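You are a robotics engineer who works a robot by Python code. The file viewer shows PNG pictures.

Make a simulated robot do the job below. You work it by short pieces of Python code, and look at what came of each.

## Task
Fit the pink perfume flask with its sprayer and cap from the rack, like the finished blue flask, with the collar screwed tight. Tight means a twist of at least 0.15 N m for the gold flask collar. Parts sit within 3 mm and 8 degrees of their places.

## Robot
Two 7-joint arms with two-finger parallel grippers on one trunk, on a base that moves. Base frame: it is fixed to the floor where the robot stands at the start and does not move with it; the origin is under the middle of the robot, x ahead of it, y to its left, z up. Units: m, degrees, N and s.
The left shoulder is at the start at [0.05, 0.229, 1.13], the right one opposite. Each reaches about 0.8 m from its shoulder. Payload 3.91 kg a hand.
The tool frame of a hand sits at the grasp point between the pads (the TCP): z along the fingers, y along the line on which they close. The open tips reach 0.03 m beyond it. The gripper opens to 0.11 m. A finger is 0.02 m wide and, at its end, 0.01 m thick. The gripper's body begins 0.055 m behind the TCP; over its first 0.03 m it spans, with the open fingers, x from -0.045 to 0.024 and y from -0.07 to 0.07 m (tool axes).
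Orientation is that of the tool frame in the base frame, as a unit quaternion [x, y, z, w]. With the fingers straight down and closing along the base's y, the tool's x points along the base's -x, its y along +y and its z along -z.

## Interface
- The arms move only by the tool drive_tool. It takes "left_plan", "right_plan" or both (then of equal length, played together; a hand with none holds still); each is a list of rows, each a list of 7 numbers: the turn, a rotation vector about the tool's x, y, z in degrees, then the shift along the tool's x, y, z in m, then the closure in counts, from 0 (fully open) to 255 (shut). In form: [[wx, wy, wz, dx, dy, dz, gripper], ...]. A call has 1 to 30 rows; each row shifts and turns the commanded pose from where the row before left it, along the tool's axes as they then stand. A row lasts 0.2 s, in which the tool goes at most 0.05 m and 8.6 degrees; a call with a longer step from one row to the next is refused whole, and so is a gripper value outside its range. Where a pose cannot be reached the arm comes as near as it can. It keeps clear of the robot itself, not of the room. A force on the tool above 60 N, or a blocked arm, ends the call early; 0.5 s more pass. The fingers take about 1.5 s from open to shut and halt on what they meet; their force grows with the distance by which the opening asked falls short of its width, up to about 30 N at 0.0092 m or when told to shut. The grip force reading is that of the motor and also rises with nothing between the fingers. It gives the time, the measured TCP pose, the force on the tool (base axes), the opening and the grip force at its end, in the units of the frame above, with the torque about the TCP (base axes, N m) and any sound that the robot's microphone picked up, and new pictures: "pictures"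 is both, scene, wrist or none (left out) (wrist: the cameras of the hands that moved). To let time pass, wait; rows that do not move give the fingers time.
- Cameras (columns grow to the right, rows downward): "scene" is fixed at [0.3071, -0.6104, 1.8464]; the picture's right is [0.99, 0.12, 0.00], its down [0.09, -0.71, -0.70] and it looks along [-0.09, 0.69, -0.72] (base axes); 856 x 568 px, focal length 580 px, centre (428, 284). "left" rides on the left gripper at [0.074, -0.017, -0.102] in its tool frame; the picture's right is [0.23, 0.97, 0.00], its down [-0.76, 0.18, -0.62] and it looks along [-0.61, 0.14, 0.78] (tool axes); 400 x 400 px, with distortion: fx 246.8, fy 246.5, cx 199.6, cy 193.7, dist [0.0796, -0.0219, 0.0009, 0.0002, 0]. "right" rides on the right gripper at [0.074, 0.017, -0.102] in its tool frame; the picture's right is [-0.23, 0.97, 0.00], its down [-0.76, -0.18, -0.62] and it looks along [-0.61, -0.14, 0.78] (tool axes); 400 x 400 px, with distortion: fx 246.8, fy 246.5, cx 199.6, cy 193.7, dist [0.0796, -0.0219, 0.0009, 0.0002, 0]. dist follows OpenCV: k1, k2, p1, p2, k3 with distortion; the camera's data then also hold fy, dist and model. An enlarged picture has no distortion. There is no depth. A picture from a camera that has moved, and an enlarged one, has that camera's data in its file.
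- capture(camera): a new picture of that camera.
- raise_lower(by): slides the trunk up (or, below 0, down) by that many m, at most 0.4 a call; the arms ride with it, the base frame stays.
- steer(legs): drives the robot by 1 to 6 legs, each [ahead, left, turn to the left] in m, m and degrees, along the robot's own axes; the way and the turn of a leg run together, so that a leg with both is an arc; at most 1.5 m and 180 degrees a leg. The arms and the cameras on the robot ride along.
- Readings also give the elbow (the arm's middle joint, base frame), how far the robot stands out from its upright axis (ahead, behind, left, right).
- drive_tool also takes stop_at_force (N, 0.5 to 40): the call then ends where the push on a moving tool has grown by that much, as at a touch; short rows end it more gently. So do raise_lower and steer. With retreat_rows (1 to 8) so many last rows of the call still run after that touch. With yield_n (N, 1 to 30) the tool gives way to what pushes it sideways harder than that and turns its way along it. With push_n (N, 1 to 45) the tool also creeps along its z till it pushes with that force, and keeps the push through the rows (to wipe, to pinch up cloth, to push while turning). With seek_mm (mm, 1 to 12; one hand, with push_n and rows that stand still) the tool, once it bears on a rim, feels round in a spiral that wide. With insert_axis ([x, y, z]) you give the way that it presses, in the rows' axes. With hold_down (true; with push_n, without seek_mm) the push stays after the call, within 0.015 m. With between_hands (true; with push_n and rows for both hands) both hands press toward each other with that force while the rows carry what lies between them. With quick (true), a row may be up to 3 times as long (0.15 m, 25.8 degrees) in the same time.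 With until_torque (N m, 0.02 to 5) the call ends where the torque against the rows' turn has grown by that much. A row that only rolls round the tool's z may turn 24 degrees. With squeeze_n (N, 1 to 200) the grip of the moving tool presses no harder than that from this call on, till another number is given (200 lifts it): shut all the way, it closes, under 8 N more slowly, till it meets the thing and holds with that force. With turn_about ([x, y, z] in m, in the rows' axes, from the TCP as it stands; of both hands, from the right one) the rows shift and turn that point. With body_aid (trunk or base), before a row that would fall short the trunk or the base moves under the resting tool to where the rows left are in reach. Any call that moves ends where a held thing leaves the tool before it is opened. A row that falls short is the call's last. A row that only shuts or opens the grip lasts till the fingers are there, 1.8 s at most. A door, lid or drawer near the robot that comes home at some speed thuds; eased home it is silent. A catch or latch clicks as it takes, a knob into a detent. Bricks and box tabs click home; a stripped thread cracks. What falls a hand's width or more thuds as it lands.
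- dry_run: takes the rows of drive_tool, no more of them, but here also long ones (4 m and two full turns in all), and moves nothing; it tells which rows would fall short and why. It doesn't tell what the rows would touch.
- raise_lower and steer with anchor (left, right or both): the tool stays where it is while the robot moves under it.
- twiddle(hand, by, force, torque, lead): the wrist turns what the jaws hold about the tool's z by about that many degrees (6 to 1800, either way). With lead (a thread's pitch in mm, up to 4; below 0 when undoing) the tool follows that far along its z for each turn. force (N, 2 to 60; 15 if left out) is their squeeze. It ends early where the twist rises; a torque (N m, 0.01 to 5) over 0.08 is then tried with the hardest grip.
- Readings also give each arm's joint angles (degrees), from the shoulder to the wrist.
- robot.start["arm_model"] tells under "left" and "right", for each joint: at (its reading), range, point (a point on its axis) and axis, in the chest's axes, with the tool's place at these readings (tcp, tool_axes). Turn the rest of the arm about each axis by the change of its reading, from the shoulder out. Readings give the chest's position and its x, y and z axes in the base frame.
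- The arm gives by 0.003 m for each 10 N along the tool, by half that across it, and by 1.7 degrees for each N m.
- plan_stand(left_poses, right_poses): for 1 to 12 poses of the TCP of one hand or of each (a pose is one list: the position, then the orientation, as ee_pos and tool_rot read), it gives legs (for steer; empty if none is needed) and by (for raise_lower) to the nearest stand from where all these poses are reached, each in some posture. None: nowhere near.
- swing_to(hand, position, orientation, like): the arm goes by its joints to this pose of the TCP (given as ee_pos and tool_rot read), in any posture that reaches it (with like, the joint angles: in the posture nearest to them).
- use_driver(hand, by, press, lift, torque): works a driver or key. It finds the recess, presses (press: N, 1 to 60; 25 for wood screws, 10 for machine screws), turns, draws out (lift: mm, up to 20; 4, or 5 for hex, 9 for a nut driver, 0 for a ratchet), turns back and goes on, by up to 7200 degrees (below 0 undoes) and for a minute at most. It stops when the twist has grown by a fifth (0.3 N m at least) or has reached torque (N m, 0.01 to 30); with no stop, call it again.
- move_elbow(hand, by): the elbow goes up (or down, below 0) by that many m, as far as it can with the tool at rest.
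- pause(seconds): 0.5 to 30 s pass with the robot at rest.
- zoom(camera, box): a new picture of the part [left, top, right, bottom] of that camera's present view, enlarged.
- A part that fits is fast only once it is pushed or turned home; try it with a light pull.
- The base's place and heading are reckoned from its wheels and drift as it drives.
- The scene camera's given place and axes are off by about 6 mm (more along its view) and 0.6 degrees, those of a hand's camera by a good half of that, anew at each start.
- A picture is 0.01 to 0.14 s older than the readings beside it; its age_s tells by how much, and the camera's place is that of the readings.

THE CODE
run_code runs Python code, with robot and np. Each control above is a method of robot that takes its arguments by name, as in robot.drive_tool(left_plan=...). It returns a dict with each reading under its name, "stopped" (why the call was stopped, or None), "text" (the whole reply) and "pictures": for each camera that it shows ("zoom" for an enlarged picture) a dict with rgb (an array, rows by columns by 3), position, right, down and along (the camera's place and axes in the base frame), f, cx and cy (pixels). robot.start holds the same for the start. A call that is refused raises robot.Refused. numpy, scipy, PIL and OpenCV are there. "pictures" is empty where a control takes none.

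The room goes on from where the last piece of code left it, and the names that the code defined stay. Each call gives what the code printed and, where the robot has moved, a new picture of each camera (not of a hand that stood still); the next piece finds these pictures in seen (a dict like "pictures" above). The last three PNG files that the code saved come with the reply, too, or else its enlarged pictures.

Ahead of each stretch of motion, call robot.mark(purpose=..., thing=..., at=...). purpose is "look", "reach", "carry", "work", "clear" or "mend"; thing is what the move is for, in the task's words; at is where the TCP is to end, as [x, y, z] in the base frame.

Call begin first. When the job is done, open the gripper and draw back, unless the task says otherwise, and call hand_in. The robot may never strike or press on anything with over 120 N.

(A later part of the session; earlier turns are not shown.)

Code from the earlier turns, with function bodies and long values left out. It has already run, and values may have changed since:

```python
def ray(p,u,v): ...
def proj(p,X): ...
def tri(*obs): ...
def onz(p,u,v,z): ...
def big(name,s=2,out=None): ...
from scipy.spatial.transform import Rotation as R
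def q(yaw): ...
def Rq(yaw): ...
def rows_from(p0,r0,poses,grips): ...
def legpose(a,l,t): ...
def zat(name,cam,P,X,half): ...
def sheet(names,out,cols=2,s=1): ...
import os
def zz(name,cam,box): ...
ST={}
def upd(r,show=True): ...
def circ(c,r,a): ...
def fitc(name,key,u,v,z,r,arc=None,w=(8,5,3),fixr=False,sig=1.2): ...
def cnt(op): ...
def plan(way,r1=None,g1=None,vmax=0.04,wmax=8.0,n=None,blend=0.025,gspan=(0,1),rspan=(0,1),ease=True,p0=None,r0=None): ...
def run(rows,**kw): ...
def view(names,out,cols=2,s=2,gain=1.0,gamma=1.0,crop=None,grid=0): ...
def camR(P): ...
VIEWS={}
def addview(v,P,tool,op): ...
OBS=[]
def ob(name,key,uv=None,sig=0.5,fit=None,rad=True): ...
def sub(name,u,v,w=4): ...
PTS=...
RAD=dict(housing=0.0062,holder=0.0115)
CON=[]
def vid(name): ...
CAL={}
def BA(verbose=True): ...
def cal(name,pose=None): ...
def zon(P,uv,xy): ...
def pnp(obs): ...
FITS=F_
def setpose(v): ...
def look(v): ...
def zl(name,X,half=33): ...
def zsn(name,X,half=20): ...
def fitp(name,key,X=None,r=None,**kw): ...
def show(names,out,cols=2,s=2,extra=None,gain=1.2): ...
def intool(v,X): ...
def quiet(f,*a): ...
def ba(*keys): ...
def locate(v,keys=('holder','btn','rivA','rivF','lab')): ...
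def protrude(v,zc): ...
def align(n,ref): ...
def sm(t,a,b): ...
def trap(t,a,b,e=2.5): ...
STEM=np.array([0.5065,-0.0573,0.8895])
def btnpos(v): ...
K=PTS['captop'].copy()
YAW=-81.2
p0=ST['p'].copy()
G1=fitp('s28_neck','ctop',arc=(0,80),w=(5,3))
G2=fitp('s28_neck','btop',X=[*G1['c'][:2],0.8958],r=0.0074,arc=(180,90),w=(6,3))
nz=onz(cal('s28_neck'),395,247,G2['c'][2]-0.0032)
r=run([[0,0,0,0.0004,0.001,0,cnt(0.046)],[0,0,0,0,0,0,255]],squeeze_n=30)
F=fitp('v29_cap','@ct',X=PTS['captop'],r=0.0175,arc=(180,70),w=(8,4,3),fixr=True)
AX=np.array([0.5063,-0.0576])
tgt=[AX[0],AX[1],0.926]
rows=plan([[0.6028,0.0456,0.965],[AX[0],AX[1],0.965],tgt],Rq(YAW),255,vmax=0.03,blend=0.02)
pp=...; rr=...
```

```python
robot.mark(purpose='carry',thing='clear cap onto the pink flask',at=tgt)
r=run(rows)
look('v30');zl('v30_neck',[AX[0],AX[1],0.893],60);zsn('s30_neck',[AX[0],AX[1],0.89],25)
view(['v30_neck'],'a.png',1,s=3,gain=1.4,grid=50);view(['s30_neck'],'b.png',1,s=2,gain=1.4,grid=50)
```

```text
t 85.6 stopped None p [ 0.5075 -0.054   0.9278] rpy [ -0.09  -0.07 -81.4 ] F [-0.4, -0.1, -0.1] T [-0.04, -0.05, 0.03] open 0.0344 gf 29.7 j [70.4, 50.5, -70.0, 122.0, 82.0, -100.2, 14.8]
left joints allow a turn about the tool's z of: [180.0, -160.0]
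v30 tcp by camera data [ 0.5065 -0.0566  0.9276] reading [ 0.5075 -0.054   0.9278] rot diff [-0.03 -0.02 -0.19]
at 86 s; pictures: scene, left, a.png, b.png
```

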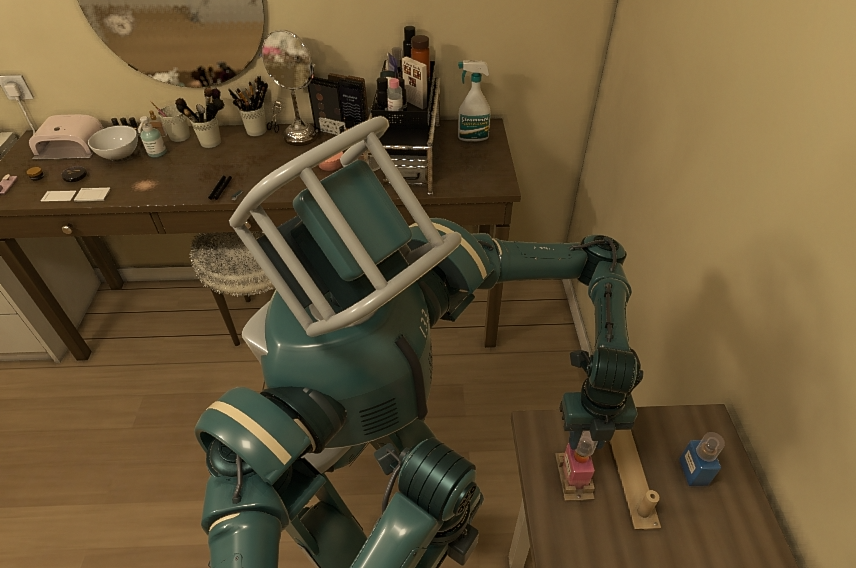

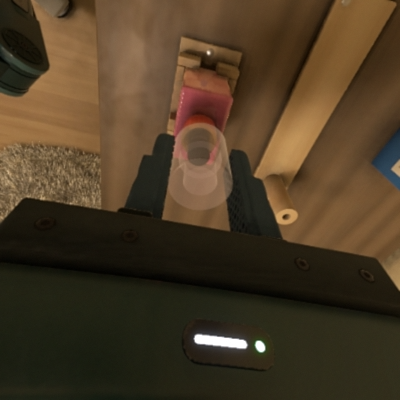

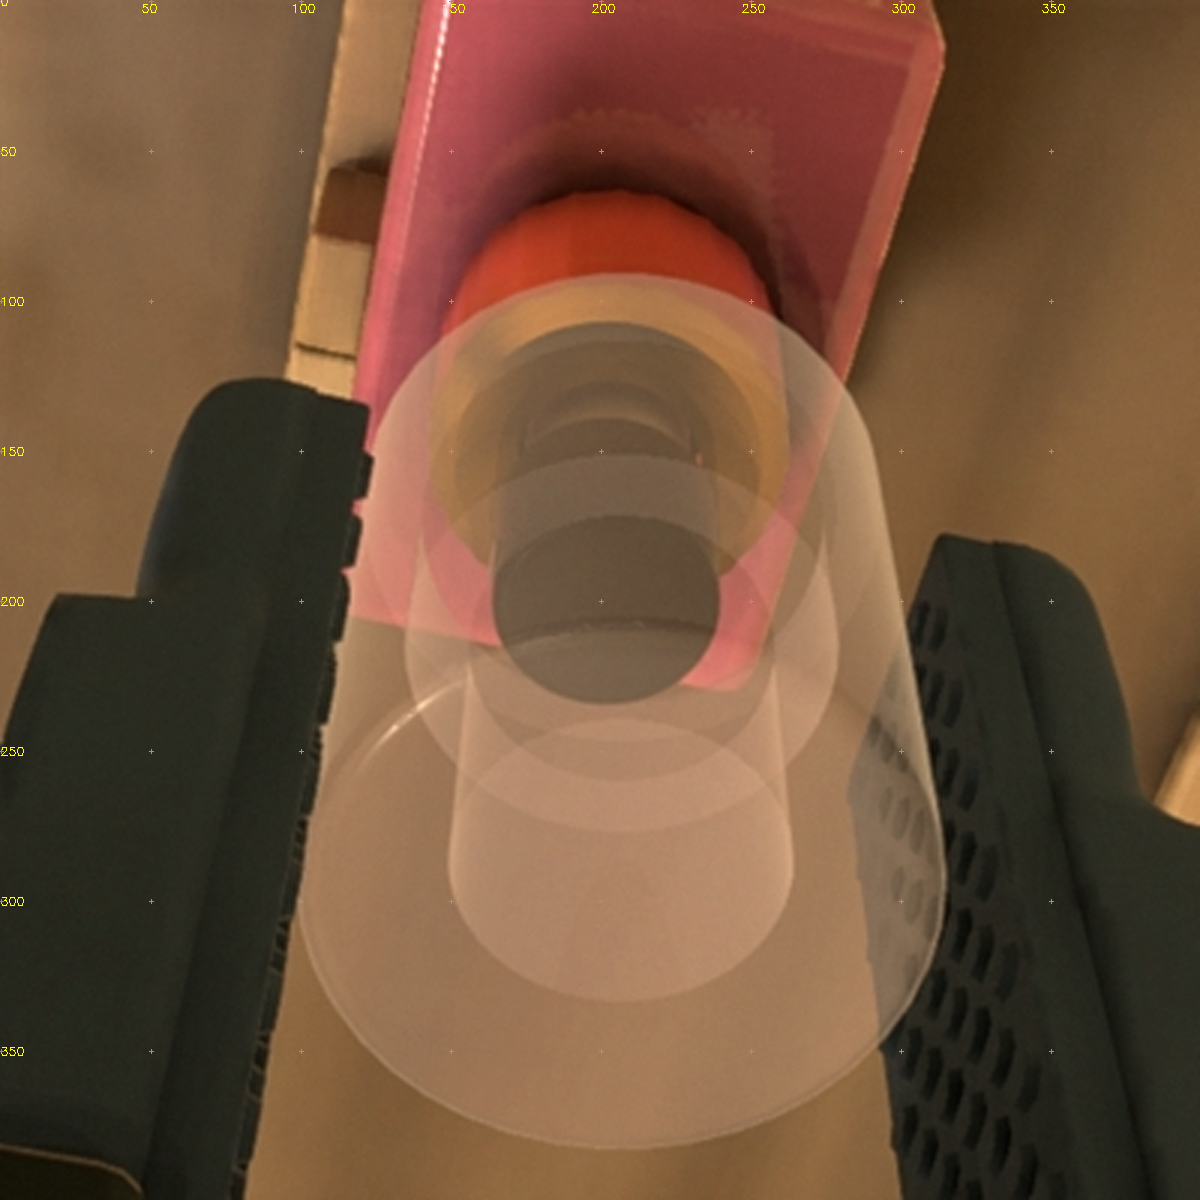

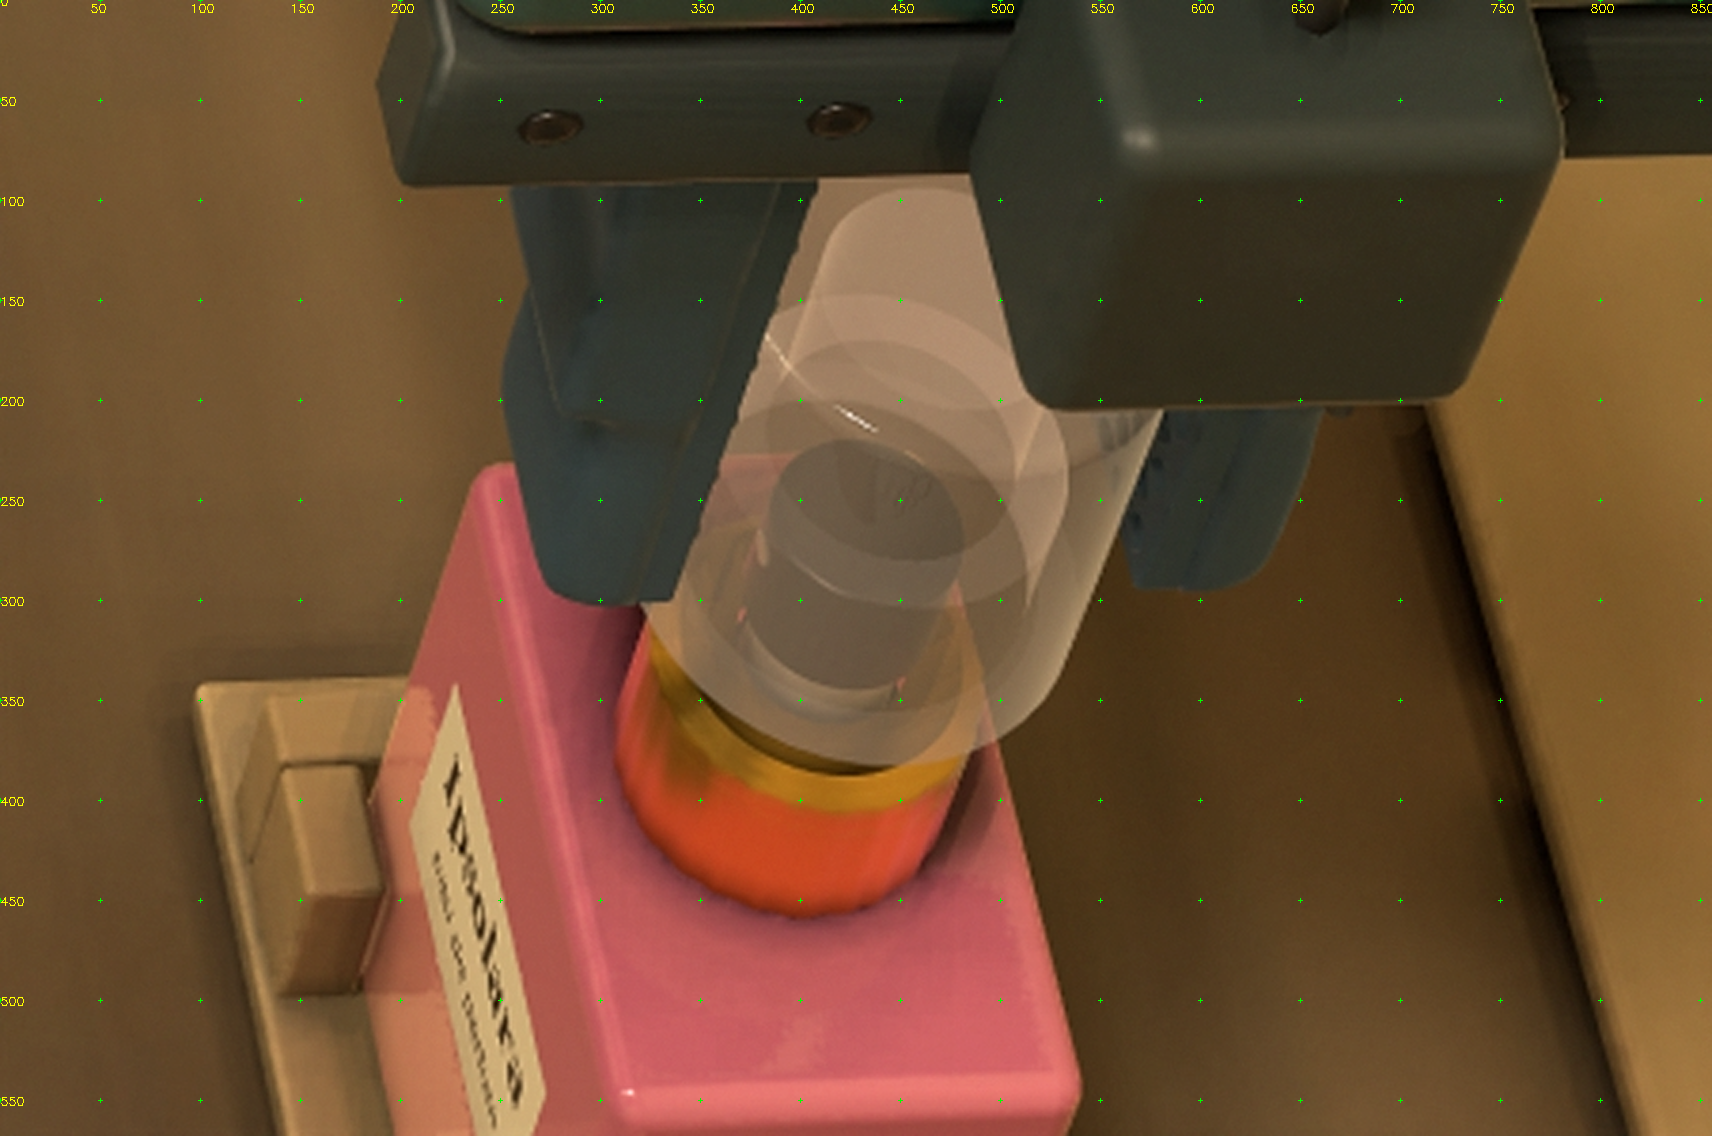

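```python
PTS['btop']=np.array([0.5063,-0.0577,0.8956]);RAD['btop']=0.00737
CON.append(lambda X:[(X['btop'][2]-X['ctop'][2]-0.0195)/0.0003])
fitp('v30_neck','btop',arc=(180,80),w=(10,4,3));ob('v30_neck','btop',sig=0.7,rad=False);ob('s28_neck','btop',sig=0.7,rad=False);RAD.pop('btop')
p,rr=CAL['T']['v30'];Kb=p+rr.apply([-0.0003,0,0.042])
fitp('v30_neck','@kb',X=Kb,r=0.0175,arc=(0,70),w=(6,4,3),fixr=True);fitp('s30_neck','@kb',X=Kb,r=0.0175,arc=(0,70),w=(10,4,3),fixr=True)
fitp('v30_neck','@kt',X=Kb+[0,0,0.0438],r=0.0175,arc=(180,70),w=(6,4,3),fixr=True)
PTS['@kb']=np.array([0,0,0.042]);ob('v30_neck','@kb',sig=0.7,rad=False);ob('s30_neck','@kb',sig=0.7,rad=False)
ob('s30_neck','F-+',(566,294),1.5);ob('s30_neck','F--',(335,300),1.5)
zl('v30_holder',PTS['holder']);fitp('v30_holder','holder',w=(14,5,3));ob('v30_holder','holder',sig=0.8)
ba('v30','@kb','btop');p,rr=CAL['T']['v30'];Kb=p+rr.apply(PTS['@kb']);print('cap bottom',Kb,'minus axis',Kb-PTS['btop'])
print('cap top (tool)',intool('v30',onz(cal('v30_neck'),*FITS['v30_neck','@kt']['uv'],Kb[2]+0.0438)))
show(['v30_neck'],'a.png',1,gain=1.4);show(['s30_neck'],'b.png',1,s=1,gain=1.4)
```

```text
v30_neck btop uv [201.5 202.2] c [ 0.5064 -0.0571  0.8956] d 14.67mm med res 0.01 54 54
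v30_neck @kb uv [207.  173.4] c [ 0.507  -0.0557  0.8857] d 35.00mm med res 0.01 46 47
s30_neck @kb uv [424.7 280.1] c [ 0.507  -0.0552  0.8857] d 35.00mm med res 0.21 45 47
v30_neck @kt uv [206.4 302.1] c [ 0.5071 -0.0559  0.9295] d 35.00mm med res 0.25 47 47
v30_holder holder uv [204.2 198.6] c [ 0.627  -0.1136  0.8493] d 21.93mm med res 0.03 112 120
cost 64.8 n 484 175
v30 [ 0.5068 -0.0553  0.9281] [ -0.06  -0.1  -81.48]
btop [ 0.5064 -0.0575  0.8953] sd mm [0.21 0.24 0.33] 
@kb [-0.0003  0.      0.0418] sd mm [0.13 0.12 0.27] 
s9_collar F-- [-2.7 -0.2] None
s12_neck F++ [-2.4  1.7] None
cap bottom [ 0.5068 -0.0557  0.8863] minus axis [ 0.0004  0.0019 -0.009 ]
cap top (tool) [-0.0005 -0.     -0.002 ]
at 86 s; pictures: a.png, b.png
```

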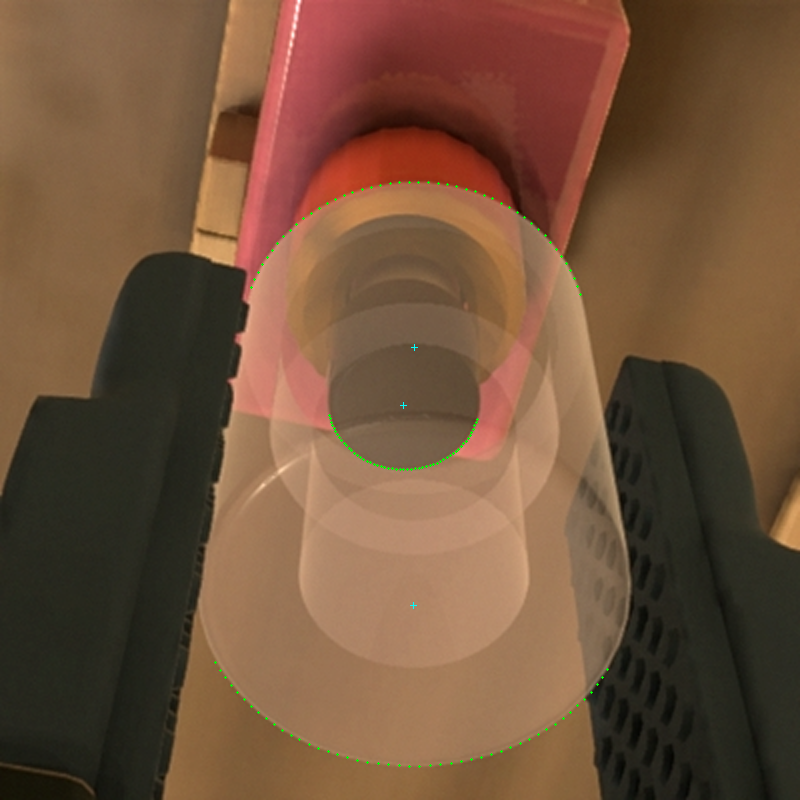

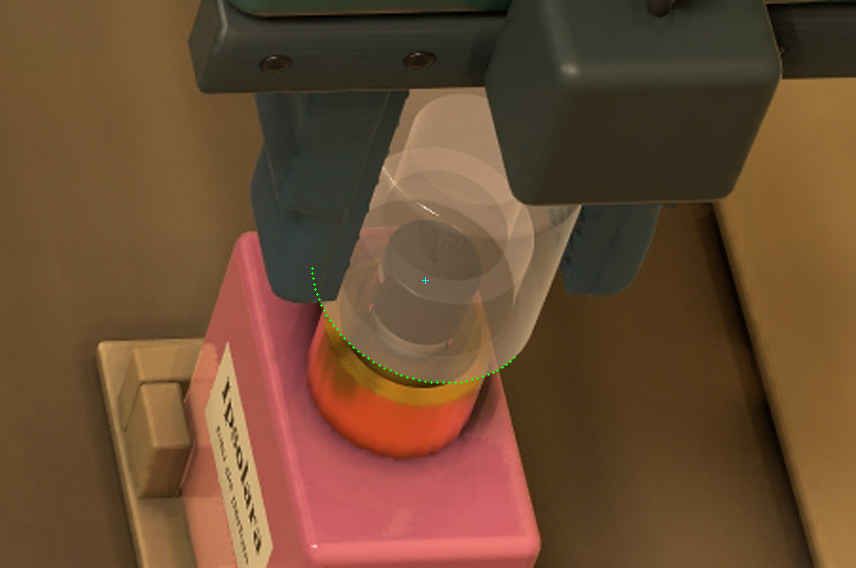

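```python
for f in('a.png','b.png'):os.remove(f)
setpose('v30');p=ST['p']+[-0.0004,-0.0019,0]
poses=[([p[0],p[1],z],Rq(-81.4)) for z in(0.925,0.921,0.917,0.913,0.909,0.906,0.904,0.902,0.9005,0.899)]
robot.mark(purpose='carry',thing='clear cap onto the pink flask',at=[p[0],p[1],0.9005])
r=run(rows_from(ST['p'],ST['r'],poses,[255]*len(poses)),stop_at_force=4)
def cappos(v):
    s='s'+v[1:];zl(v+'_neck',[AX[0],AX[1],0.885],65);zsn(s+'_neck',[AX[0],AX[1],0.88],25)
    p,rr=CAL['T'][v];Kb=p+rr.apply(PTS['@kb'])
    A=fitp(v+'_neck','btop',r=0.00737,arc=(180,70),w=(10,4,3),fixr=True);a=fitp(v+'_neck','kb',X=Kb,r=0.0175,arc=(0,60),w=(5,4,3),fixr=True);b=fitp(s+'_neck','kb',X=Kb,r=0.0175,arc=(5,60),w=(10,4,3),fixr=True)
    Pc=cal(v+'_neck');Pc['position']=Pc['position']+(PTS['btop']-A['c'])
    X,e=tri((Pc,*a['uv']),(cal(s+'_neck'),*b['uv']));print('cap bottom',X,e,'minus collar top',X-PTS['ctop'])
    show([v+'_neck'],'a.png',1,gain=1.4);show([s+'_neck'],'b.png',1,s=1,gain=1.4)
look('v31');cappos('v31')
```

```text
t 87.3 stopped stopped in row 6 (left hand): the force on the tool changed by as much as was asked; the commanded pose now lies on the row's line, as far along as the tool got p [ 0.5064 -0.0582  0.9136] rpy [ -0.09  -0.07 -81.4 ] F [-0.3, 0.3, 0.2] T [0.01, -0.03, 0.02] open 0.0344 gf 29.9 j [68.6, 50.2, -71.1, 121.5, 79.6, -98.7, 14.5]
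left joints allow a turn about the tool's z of: [180.0, -160.0]
stopped in row 6 (left hand): the force on the tool changed by as much as was asked; the commanded pose now lies on the row's line, as far along as the tool got
v31 tcp by camera data [ 0.5055 -0.0575  0.9119] reading [ 0.5064 -0.0582  0.9136] rot diff [ 0.01  0.05 -0.09]
v31_neck btop uv [196.  228.4] c [ 0.5058 -0.0583  0.8953] d 14.74mm med res 0.01 47 47
v31_neck kb uv [197.  169.1] c [ 0.5059 -0.0582  0.871 ] d 35.00mm med res 0.01 40 40
s31_neck kb uv [418.  320.3] c [ 0.5066 -0.0582  0.871 ] d 35.00mm med res 0.02 40 40
cap bottom [ 0.5067 -0.0578  0.8702] [0.0001, 0.0001] minus collar top [ 0.     -0.0006 -0.0057]
at 87 s; pictures: scene, left, a.png, b.png
```

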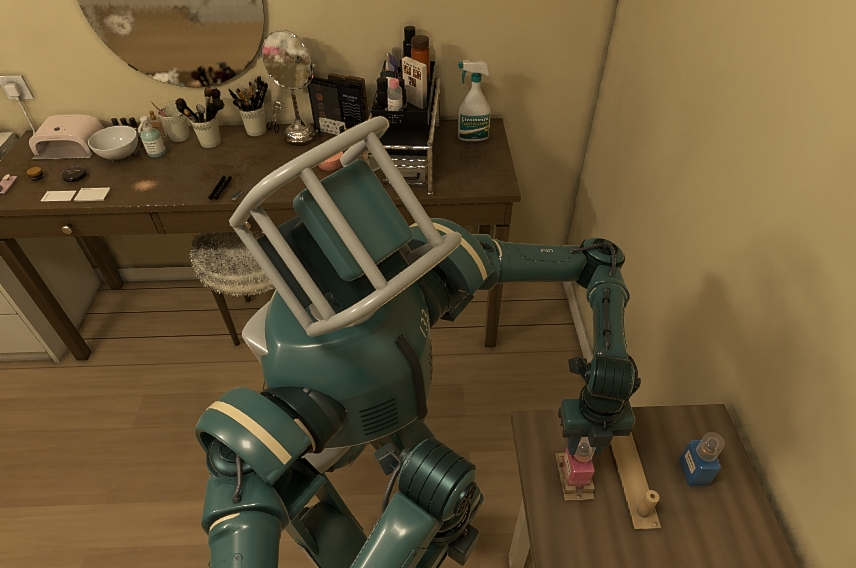

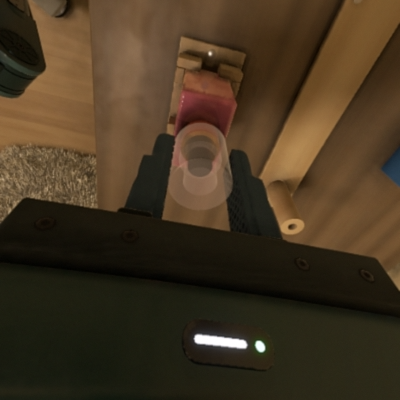

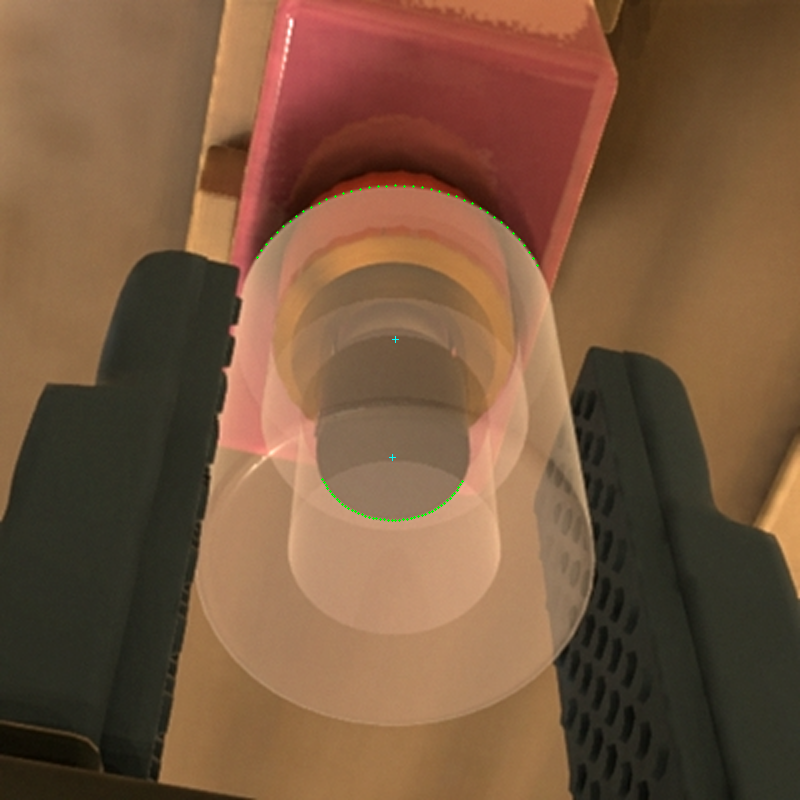

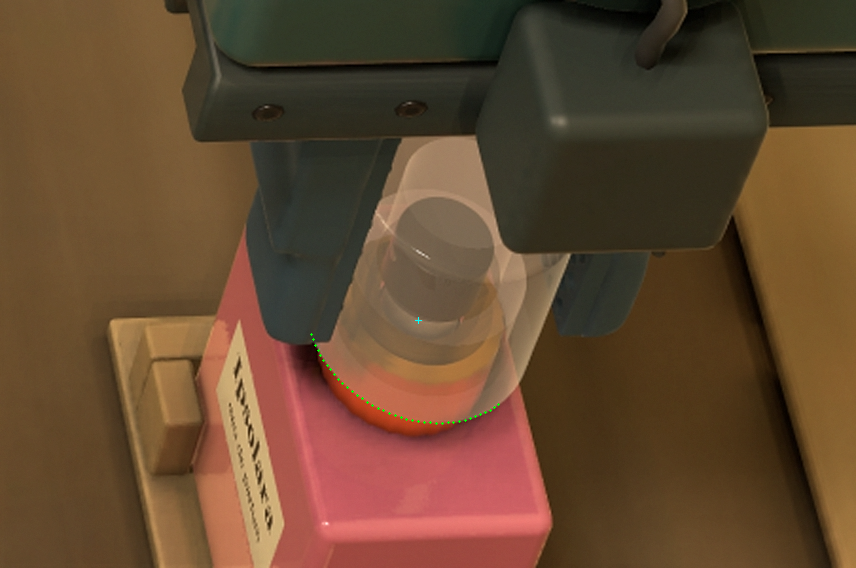

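```python
robot.mark(purpose='work',thing='press the clear cap home',at=[0.5064,-0.0577,0.9005])
r=run([[0,0,0,0,0,0,255]]*10,push_n=15)
look('v32');cappos('v32')
```

```text
t 89.5 stopped None p [ 0.5066 -0.058   0.9004] rpy [  0.07  -0.09 -81.4 ] F [-1.6, 1.0, 14.4] T [0.07, 0.1, 0.04] open 0.0344 gf 30.3 j [67.2, 50.1, -71.9, 121.1, 77.7, -97.5, 14.1]
left joints allow a turn about the tool's z of: [180.0, -160.0]
v32 tcp by camera data [ 0.5061 -0.0576  0.9002] reading [ 0.5066 -0.058   0.9004] rot diff [-0.05  0.01 -0.02]
v32_neck btop uv [200.5 229.3] c [ 0.5063 -0.0577  0.8953] d 14.74mm med res 0.01 47 47
v32_neck kb uv [200.1 135.7] c [ 0.5064 -0.0582  0.8585] d 35.00mm med res 0.01 40 40
s32_neck kb uv [404.1 359.5] c [ 0.5066 -0.0584  0.8585] d 35.00mm med res 0.02 39 40
cap bottom [ 0.5066 -0.0582  0.8581] [0.0001, 0.0001] minus collar top [-0.0001 -0.0009 -0.0178]
at 90 s; pictures: scene, left, a.png, b.png
```

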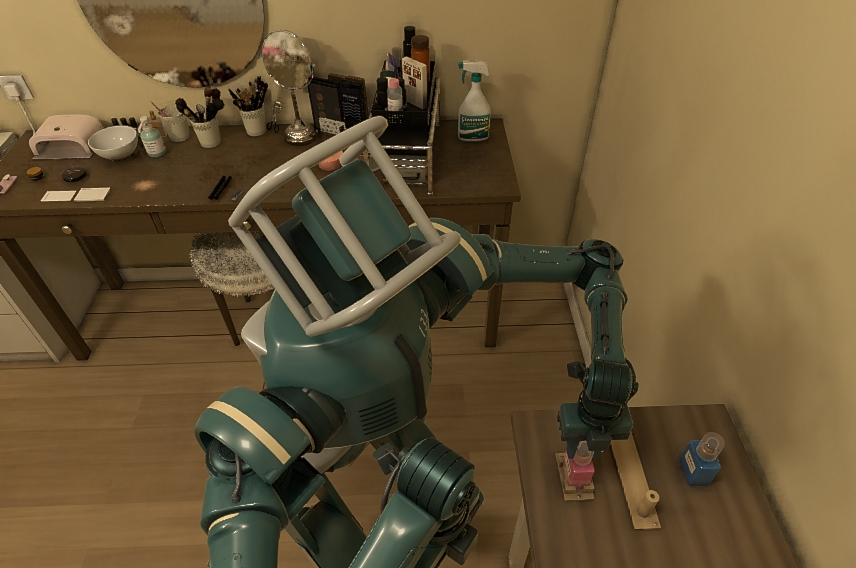

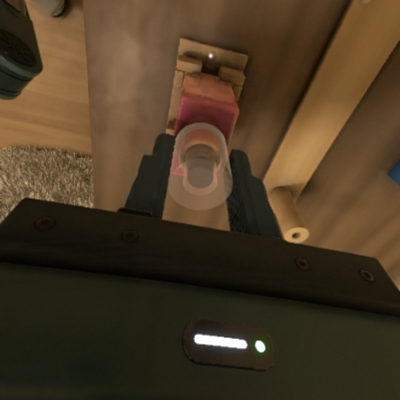

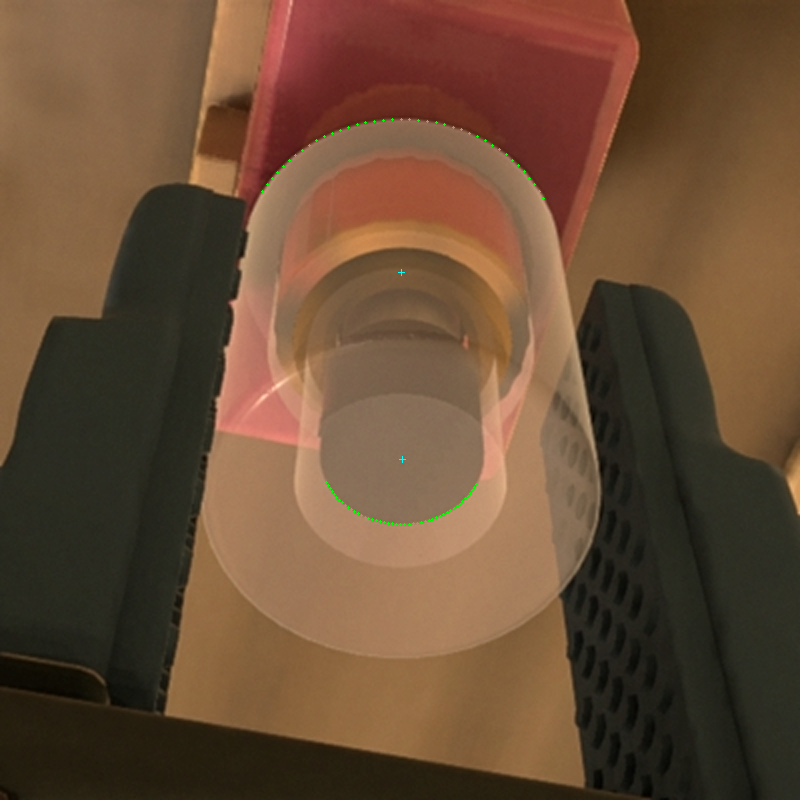

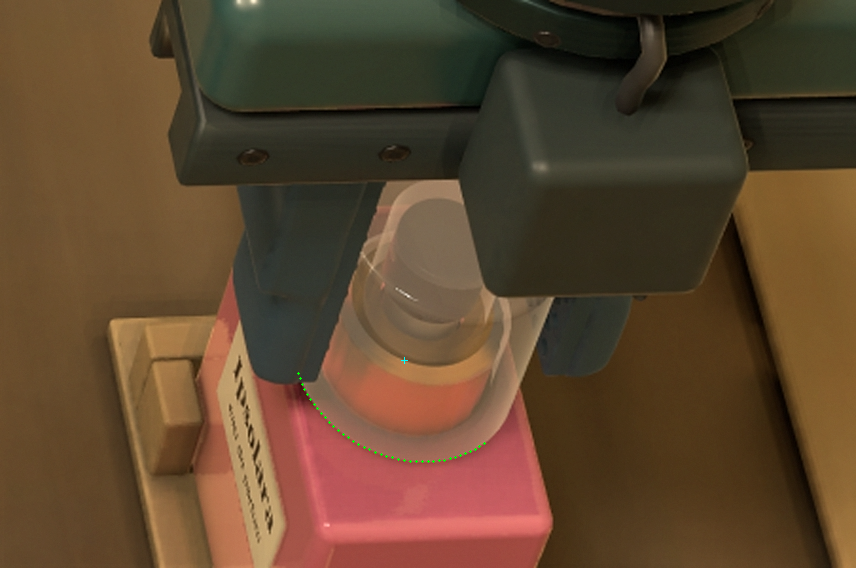

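```python
print(r['text'][-300:])
p,rr=CAL['T']['v32'];A=FITS['v32_neck','btop']
T_=fitp('v32_neck','kt',X=[*A['c'][:2],0.9023],r=0.01745,arc=(180,70),w=(6,4,3))
print('cap top over button top',zon(cal('v32_neck'),T_['uv'],A['c'])[0]-A['c'][2])
print('cap bottom under button top',zon(cal('v32_neck'),FITS['v32_neck','kb']['uv'],A['c'])[0]-A['c'][2])
Xb,_=tri((cal('v1_blue'),*FITS['v1_blue','bbtn']['uv']),(cal('s_bluetop'),*FITS['s_bluetop','bbtn']['uv']))
for n in('v1_blue','s_bluetop'):
    b=fitp(n,'kb',X=[Xb[0],Xb[1],0.8541],r=0.0175,arc=(0,70),w=(5,3),fixr=True)
    print('blue',n,'cap top',zon(cal(n),FITS[n,'bcap']['uv'],Xb)[0]-Xb[2],'bottom',zon(cal(n),b['uv'],Xb)[0]-Xb[2])
for f in('a.png','b.png'):os.remove(f)
```

```text
out the tool's z of: [180.0, -160.0]
trunk travel left (down, up): [-0.352, 0.151]
robot x, y, heading: [0.0822, -0.0469, -27.9]
stands out: [0.438, 0.295, 0.52, 0.511]
chest position: [0.0834, -0.0456, 1.1313]
chest axes: [[0.8857, -0.4642, 0.0011], [0.4642, 0.8858, 0.0003], [-0.0011, 0.0002, 1.0]]
v32_neck kt uv [199.7 255.5] c [ 0.5065 -0.0585  0.9023] d 34.54mm med res 0.02 47 47
cap top over button top 0.008017508714126098
cap bottom under button top -0.03598249128587394
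v1_blue kb uv [216.4 225.7] c [ 0.7342 -0.0208  0.8541] d 35.00mm med res 0.01 47 47
blue v1_blue cap top 0.007209846670261477 bottom -0.03689015332973855
s_bluetop kb uv [374.4 380.4] c [ 0.7342 -0.0207  0.8541] d 35.00mm med res 0.01 47 47
blue s_bluetop cap top 0.007109846670261488 bottom -0.03669015332973857
at 90 s; pictures: none, as the robot has not moved
```

```python
zsn('s32_n2',[AX[0],AX[1],0.875],18)
sb=fitp('s32_n2','btop',r=0.00737,arc=(200,60),w=(6,4,3),fixr=True);sk=fitp('s32_n2','kb',X=[0.5066,-0.0582,0.8583],r=0.0175,arc=(5,60),w=(6,4,3),fixr=True)
sc=fitp('s32_n2','cbev',X=[0.5064,-0.0576,0.8761],r=0.011,arc=(0,60),w=(5,3),fixr=True);vc=fitp('v32_neck','cbev',X=[0.5064,-0.0576,0.8761],r=0.011,arc=(0,70),w=(4,3),fixr=True)
Pv=cal('v32_neck');Ps=cal('s32_n2')
b_=tri((Pv,*FITS['v32_neck','btop']['uv']),(Ps,*sb['uv']));k_=tri((Pv,*FITS['v32_neck','kb']['uv']),(Ps,*sk['uv']));c_=tri((Pv,*vc['uv']),(Ps,*sc['uv']))
print(b_,k_,c_);print('cap bottom - button top',k_[0]-b_[0],' - collar top',k_[0]-c_[0],'blue',-0.0368,-0.0368+0.0195)
show(['s32_n2'],'a.png',1,s=2,gain=1.4);show(['v32_neck'],'b.png',1,s=3,gain=1.4)
```

```text
s32_n2 btop uv [459.3 192.2] c [ 0.5065 -0.0578  0.8953] d 14.74mm med res 0.25 35 40
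s32_n2 kb uv [402.2 357.4] c [ 0.5066 -0.0583  0.8583] d 35.00mm med res 0.25 39 40
s32_n2 cbev uv [426.8 277.7] c [ 0.5063 -0.0579  0.8761] d 22.00mm med res 0.05 40 40
v32_neck cbev uv [200.4 173.1] c [ 0.5061 -0.0573  0.8761] d 22.00mm med res 0.01 47 47
(array([ 0.5064, -0.0578,  0.8952]), [0.0001, 0.0001]) (array([ 0.5065, -0.0583,  0.8583]), [0.0001, 0.0001]) (array([ 0.5063, -0.0576,  0.8756]), [0.0001, 0.0001])
cap bottom - button top [ 0.0001 -0.0005 -0.0369]  - collar top [ 0.0002 -0.0007 -0.0173] blue -0.0368 -0.0173
at 90 s; pictures: a.png, b.png
```

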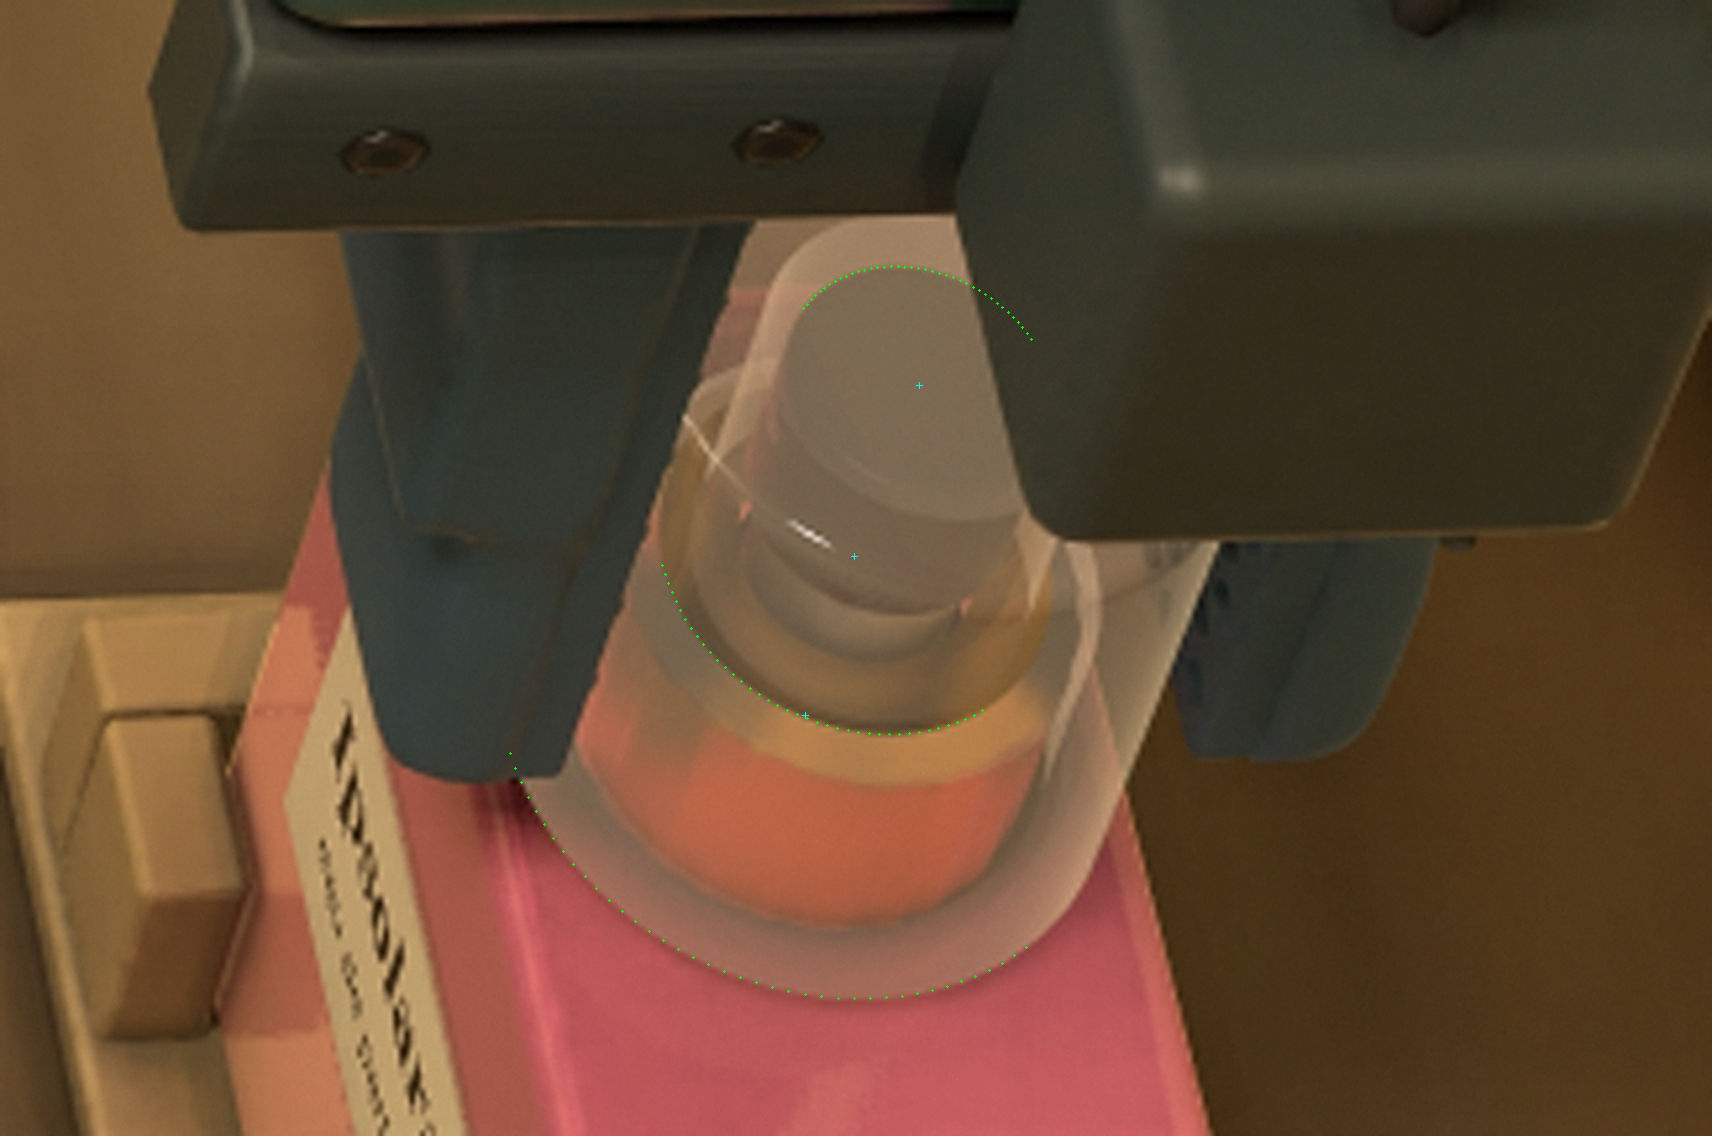

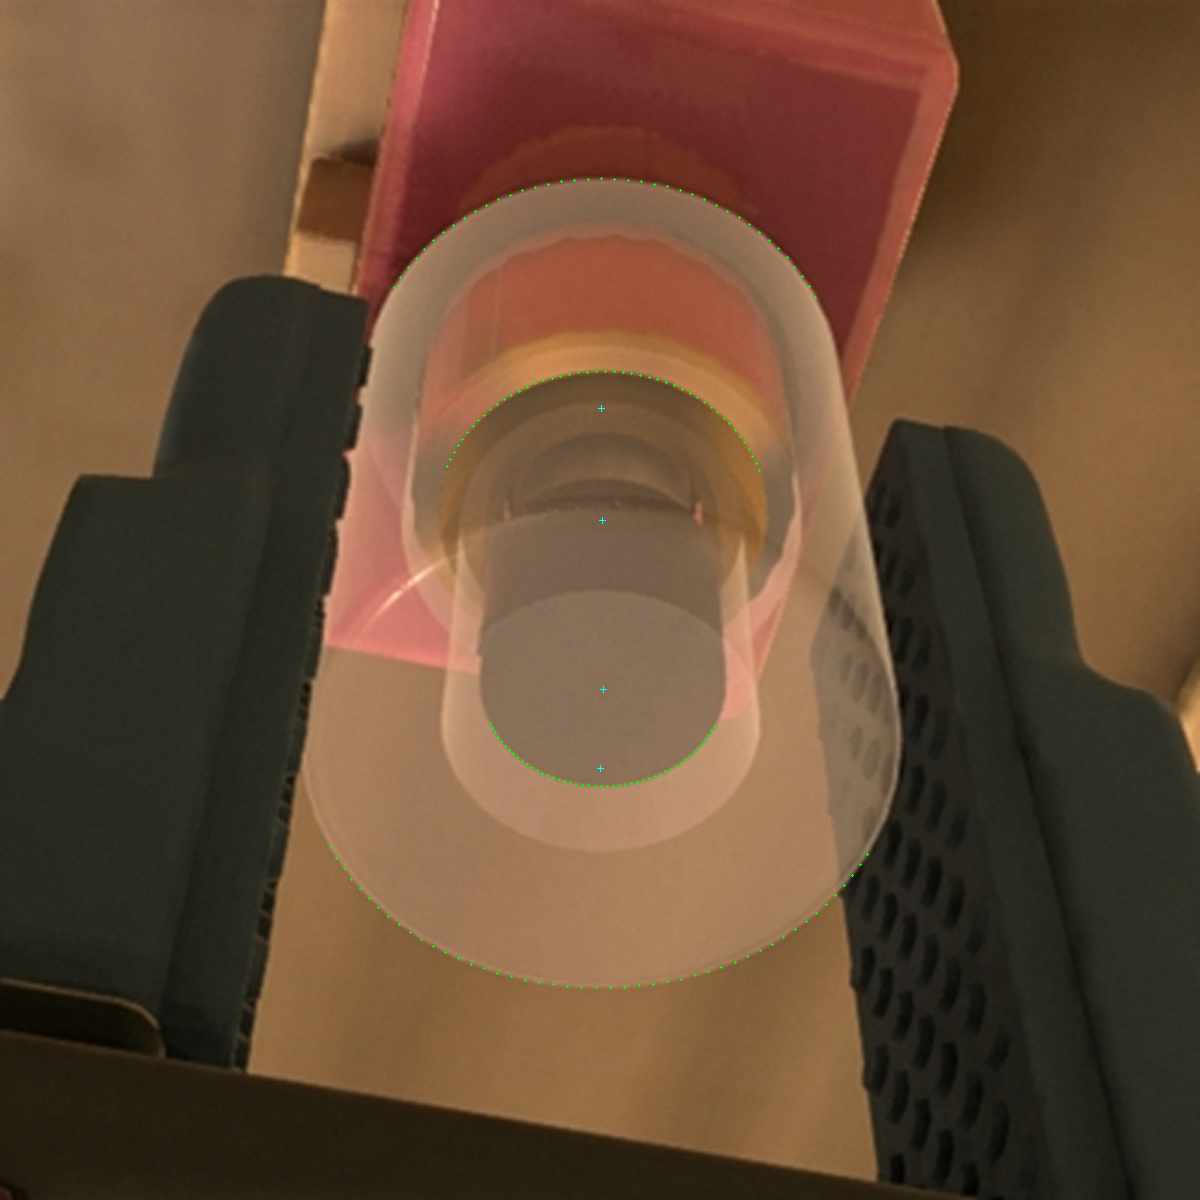

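```python
for f in('a.png','b.png'):os.remove(f)
robot.mark(purpose='work',thing='try the clear cap with a light pull',at=[0.5066,-0.058,0.903])
r=run([[0,0,0,0,0,-d,255] for d in(0.002,0.003,0.0025,0.0015)]+[[0,0,0,0,0,0,255]]*3)
look('v33');zl('v33_neck',[AX[0],AX[1],0.885],65);zsn('s33_n2',[AX[0],AX[1],0.875],18)
def state(v,dz=0.0):
    s='s'+v[1:]+'_n2';n=v+'_neck';o={}
    for k,z,r_,av,as_ in(('btop',0.8953,0.00737,(180,70),(200,60)),('kb',0.8583,0.0175,(0,60),(5,60))):
        a=fitp(n,k,X=[0.5065,-0.058,z+dz],r=r_,arc=av,w=(10,4,3),fixr=True);b=fitp(s,k,X=[0.5065,-0.058,z+dz],r=r_,arc=as_,w=(14,4,3),fixr=True)
        o[k]=tri((cal(n),*a['uv']),(cal(s),*b['uv']))
    print(o,'cap bottom - button top',o['kb'][0]-o['btop'][0])
    show([s],'a.png',1,s=1,gain=1.4);show([n],'b.png',1,s=2,gain=1.4)
state('v33',CAL['T']['v33'][0][2]-0.9003)
```

```text
t 91.0 stopped None p [ 0.5076 -0.0576  0.9043] rpy [ -0.09  -0.07 -81.4 ] F [0.7, 0.6, -0.7] T [0.01, 0.01, 0.0] open 0.0344 gf 30.7 j [67.4, 50.1, -71.6, 121.3, 78.2, -97.8, 14.3]
left joints allow a turn about the tool's z of: [180.0, -160.0]
v33 tcp by camera data [ 0.5052 -0.0584  0.9028] reading [ 0.5076 -0.0576  0.9043] rot diff [-0.04 -0.07 -0.1 ]
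v33_neck btop uv [200.4 229.8] c [ 0.5056 -0.0561  0.8985] d 14.74mm med res 0.24 47 47
s33_n2 btop uv [459.4 192.1] c [ 0.5058 -0.0597  0.8985] d 14.74mm med res 0.19 33 40
v33_neck kb uv [200.2 144.8] c [ 0.5064 -0.0584  0.8615] d 35.00mm med res 0.02 40 40
s33_n2 kb uv [405.8 345.6] c [ 0.5064 -0.0585  0.8615] d 35.00mm med res 0.22 40 40
{'btop': (array([ 0.5064, -0.058 ,  0.8956]), [0.0, 0.0]), 'kb': (array([ 0.5064, -0.0585,  0.8614]), [0.0, 0.0])} cap bottom - button top [ 0.0001 -0.0005 -0.0342]
at 91 s; pictures: scene, a.png, b.png
```

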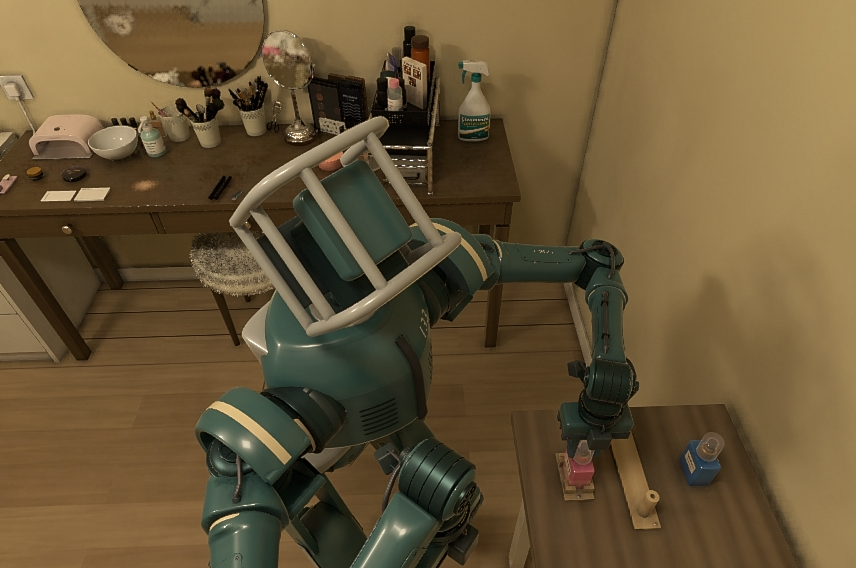

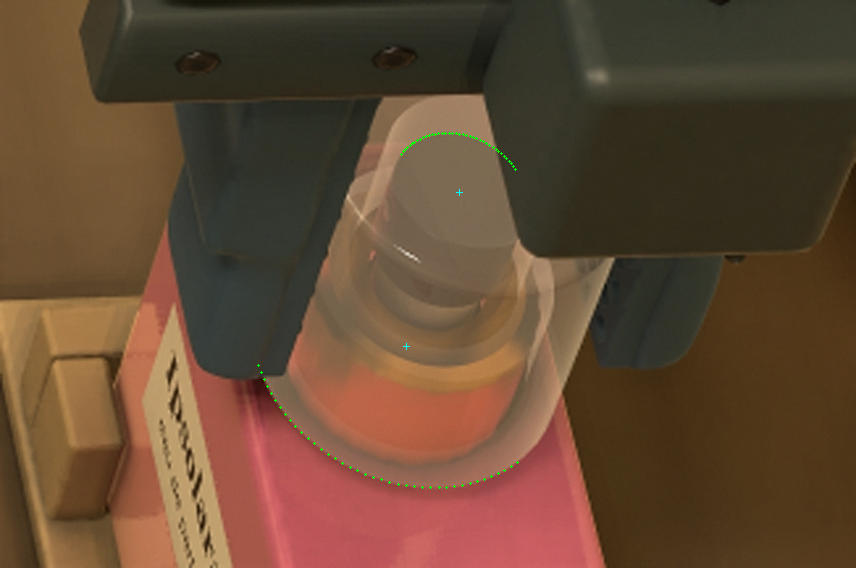

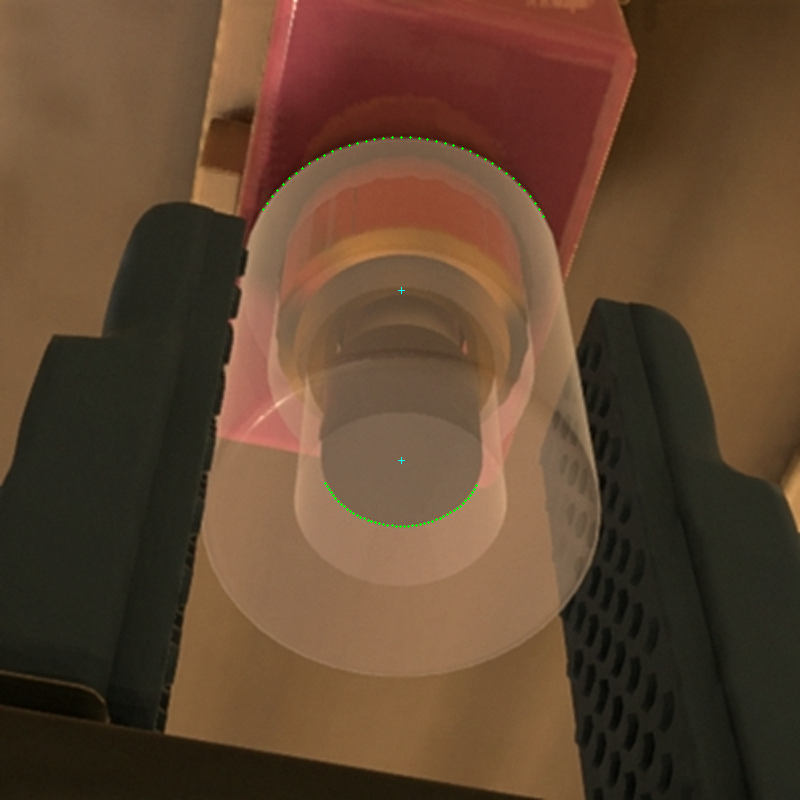

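```python
robot.mark(purpose='mend',thing='clear cap, centre and seat it again',at=[0.5064,-0.0574,0.9018])
r=run([[0,0,0,0.0006,0,0.0005,255],[0,0,0,0,0,0.001,255]]+[[0,0,0,0,0,0,255]]*3)
look('v34');zl('v34_neck',[AX[0],AX[1],0.885],65);zsn('s34_n2',[AX[0],AX[1],0.875],18)
def state(v,zb):
    s='s'+v[1:]+'_n2';n=v+'_neck';o={}
    for k,z,r_,av,as_ in(('btop',0.8953,0.00737,(180,70),(200,60)),('kb',zb,0.0175,(0,60),(5,60))):
        a=fitp(n,k,X=[0.5065,-0.058,z],r=r_,arc=av,w=(10,4,3),fixr=True);b=fitp(s,k,X=[0.5065,-0.058,z],r=r_,arc=as_,w=(12,4,3),fixr=True)
        o[k]=tri((cal(n),*a['uv']),(cal(s),*b['uv']))
    print(o,'cap bottom - button top',o['kb'][0]-o['btop'][0])
    show([s],'a.png',1,s=1,gain=1.4);show([n],'b.png',1,s=2,gain=1.4)
state('v34',0.8605)
```

```text
t 92.1 stopped None p [ 0.5056 -0.058   0.9023] rpy [  0.    0.  -81.4] F [0.9, 0.3, -0.7] T [0.04, -0.03, 0.0] open 0.0344 gf 30.2 j [67.3, 50.1, -71.7, 121.4, 78.0, -97.8, 14.4]
left joints allow a turn about the tool's z of: [180.0, -160.0]
v34 tcp by camera data [ 0.5046 -0.0575  0.9011] reading [ 0.5056 -0.058   0.9023] rot diff [-0.02  0.01 -0.08]
v34_neck btop uv [197.3 229.1] c [ 0.5056 -0.0577  0.8953] d 14.74mm med res 0.01 47 47
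s34_n2 btop uv [458.1 192.1] c [ 0.5063 -0.0578  0.8953] d 14.74mm med res 0.19 35 40
v34_neck kb uv [194.  139.1] c [ 0.505  -0.0578  0.8605] d 35.00mm med res 0.01 40 40
s34_n2 kb uv [397.6 348. ] c [ 0.5057 -0.0584  0.8605] d 35.00mm med res 0.24 40 40
{'btop': (array([ 0.506 , -0.0578,  0.8952]), [0.0003, 0.0003]), 'kb': (array([ 0.5055, -0.0581,  0.86  ]), [0.0003, 0.0003])} cap bottom - button top [-0.0006 -0.0003 -0.0352]
at 92 s; pictures: scene, a.png, b.png
```

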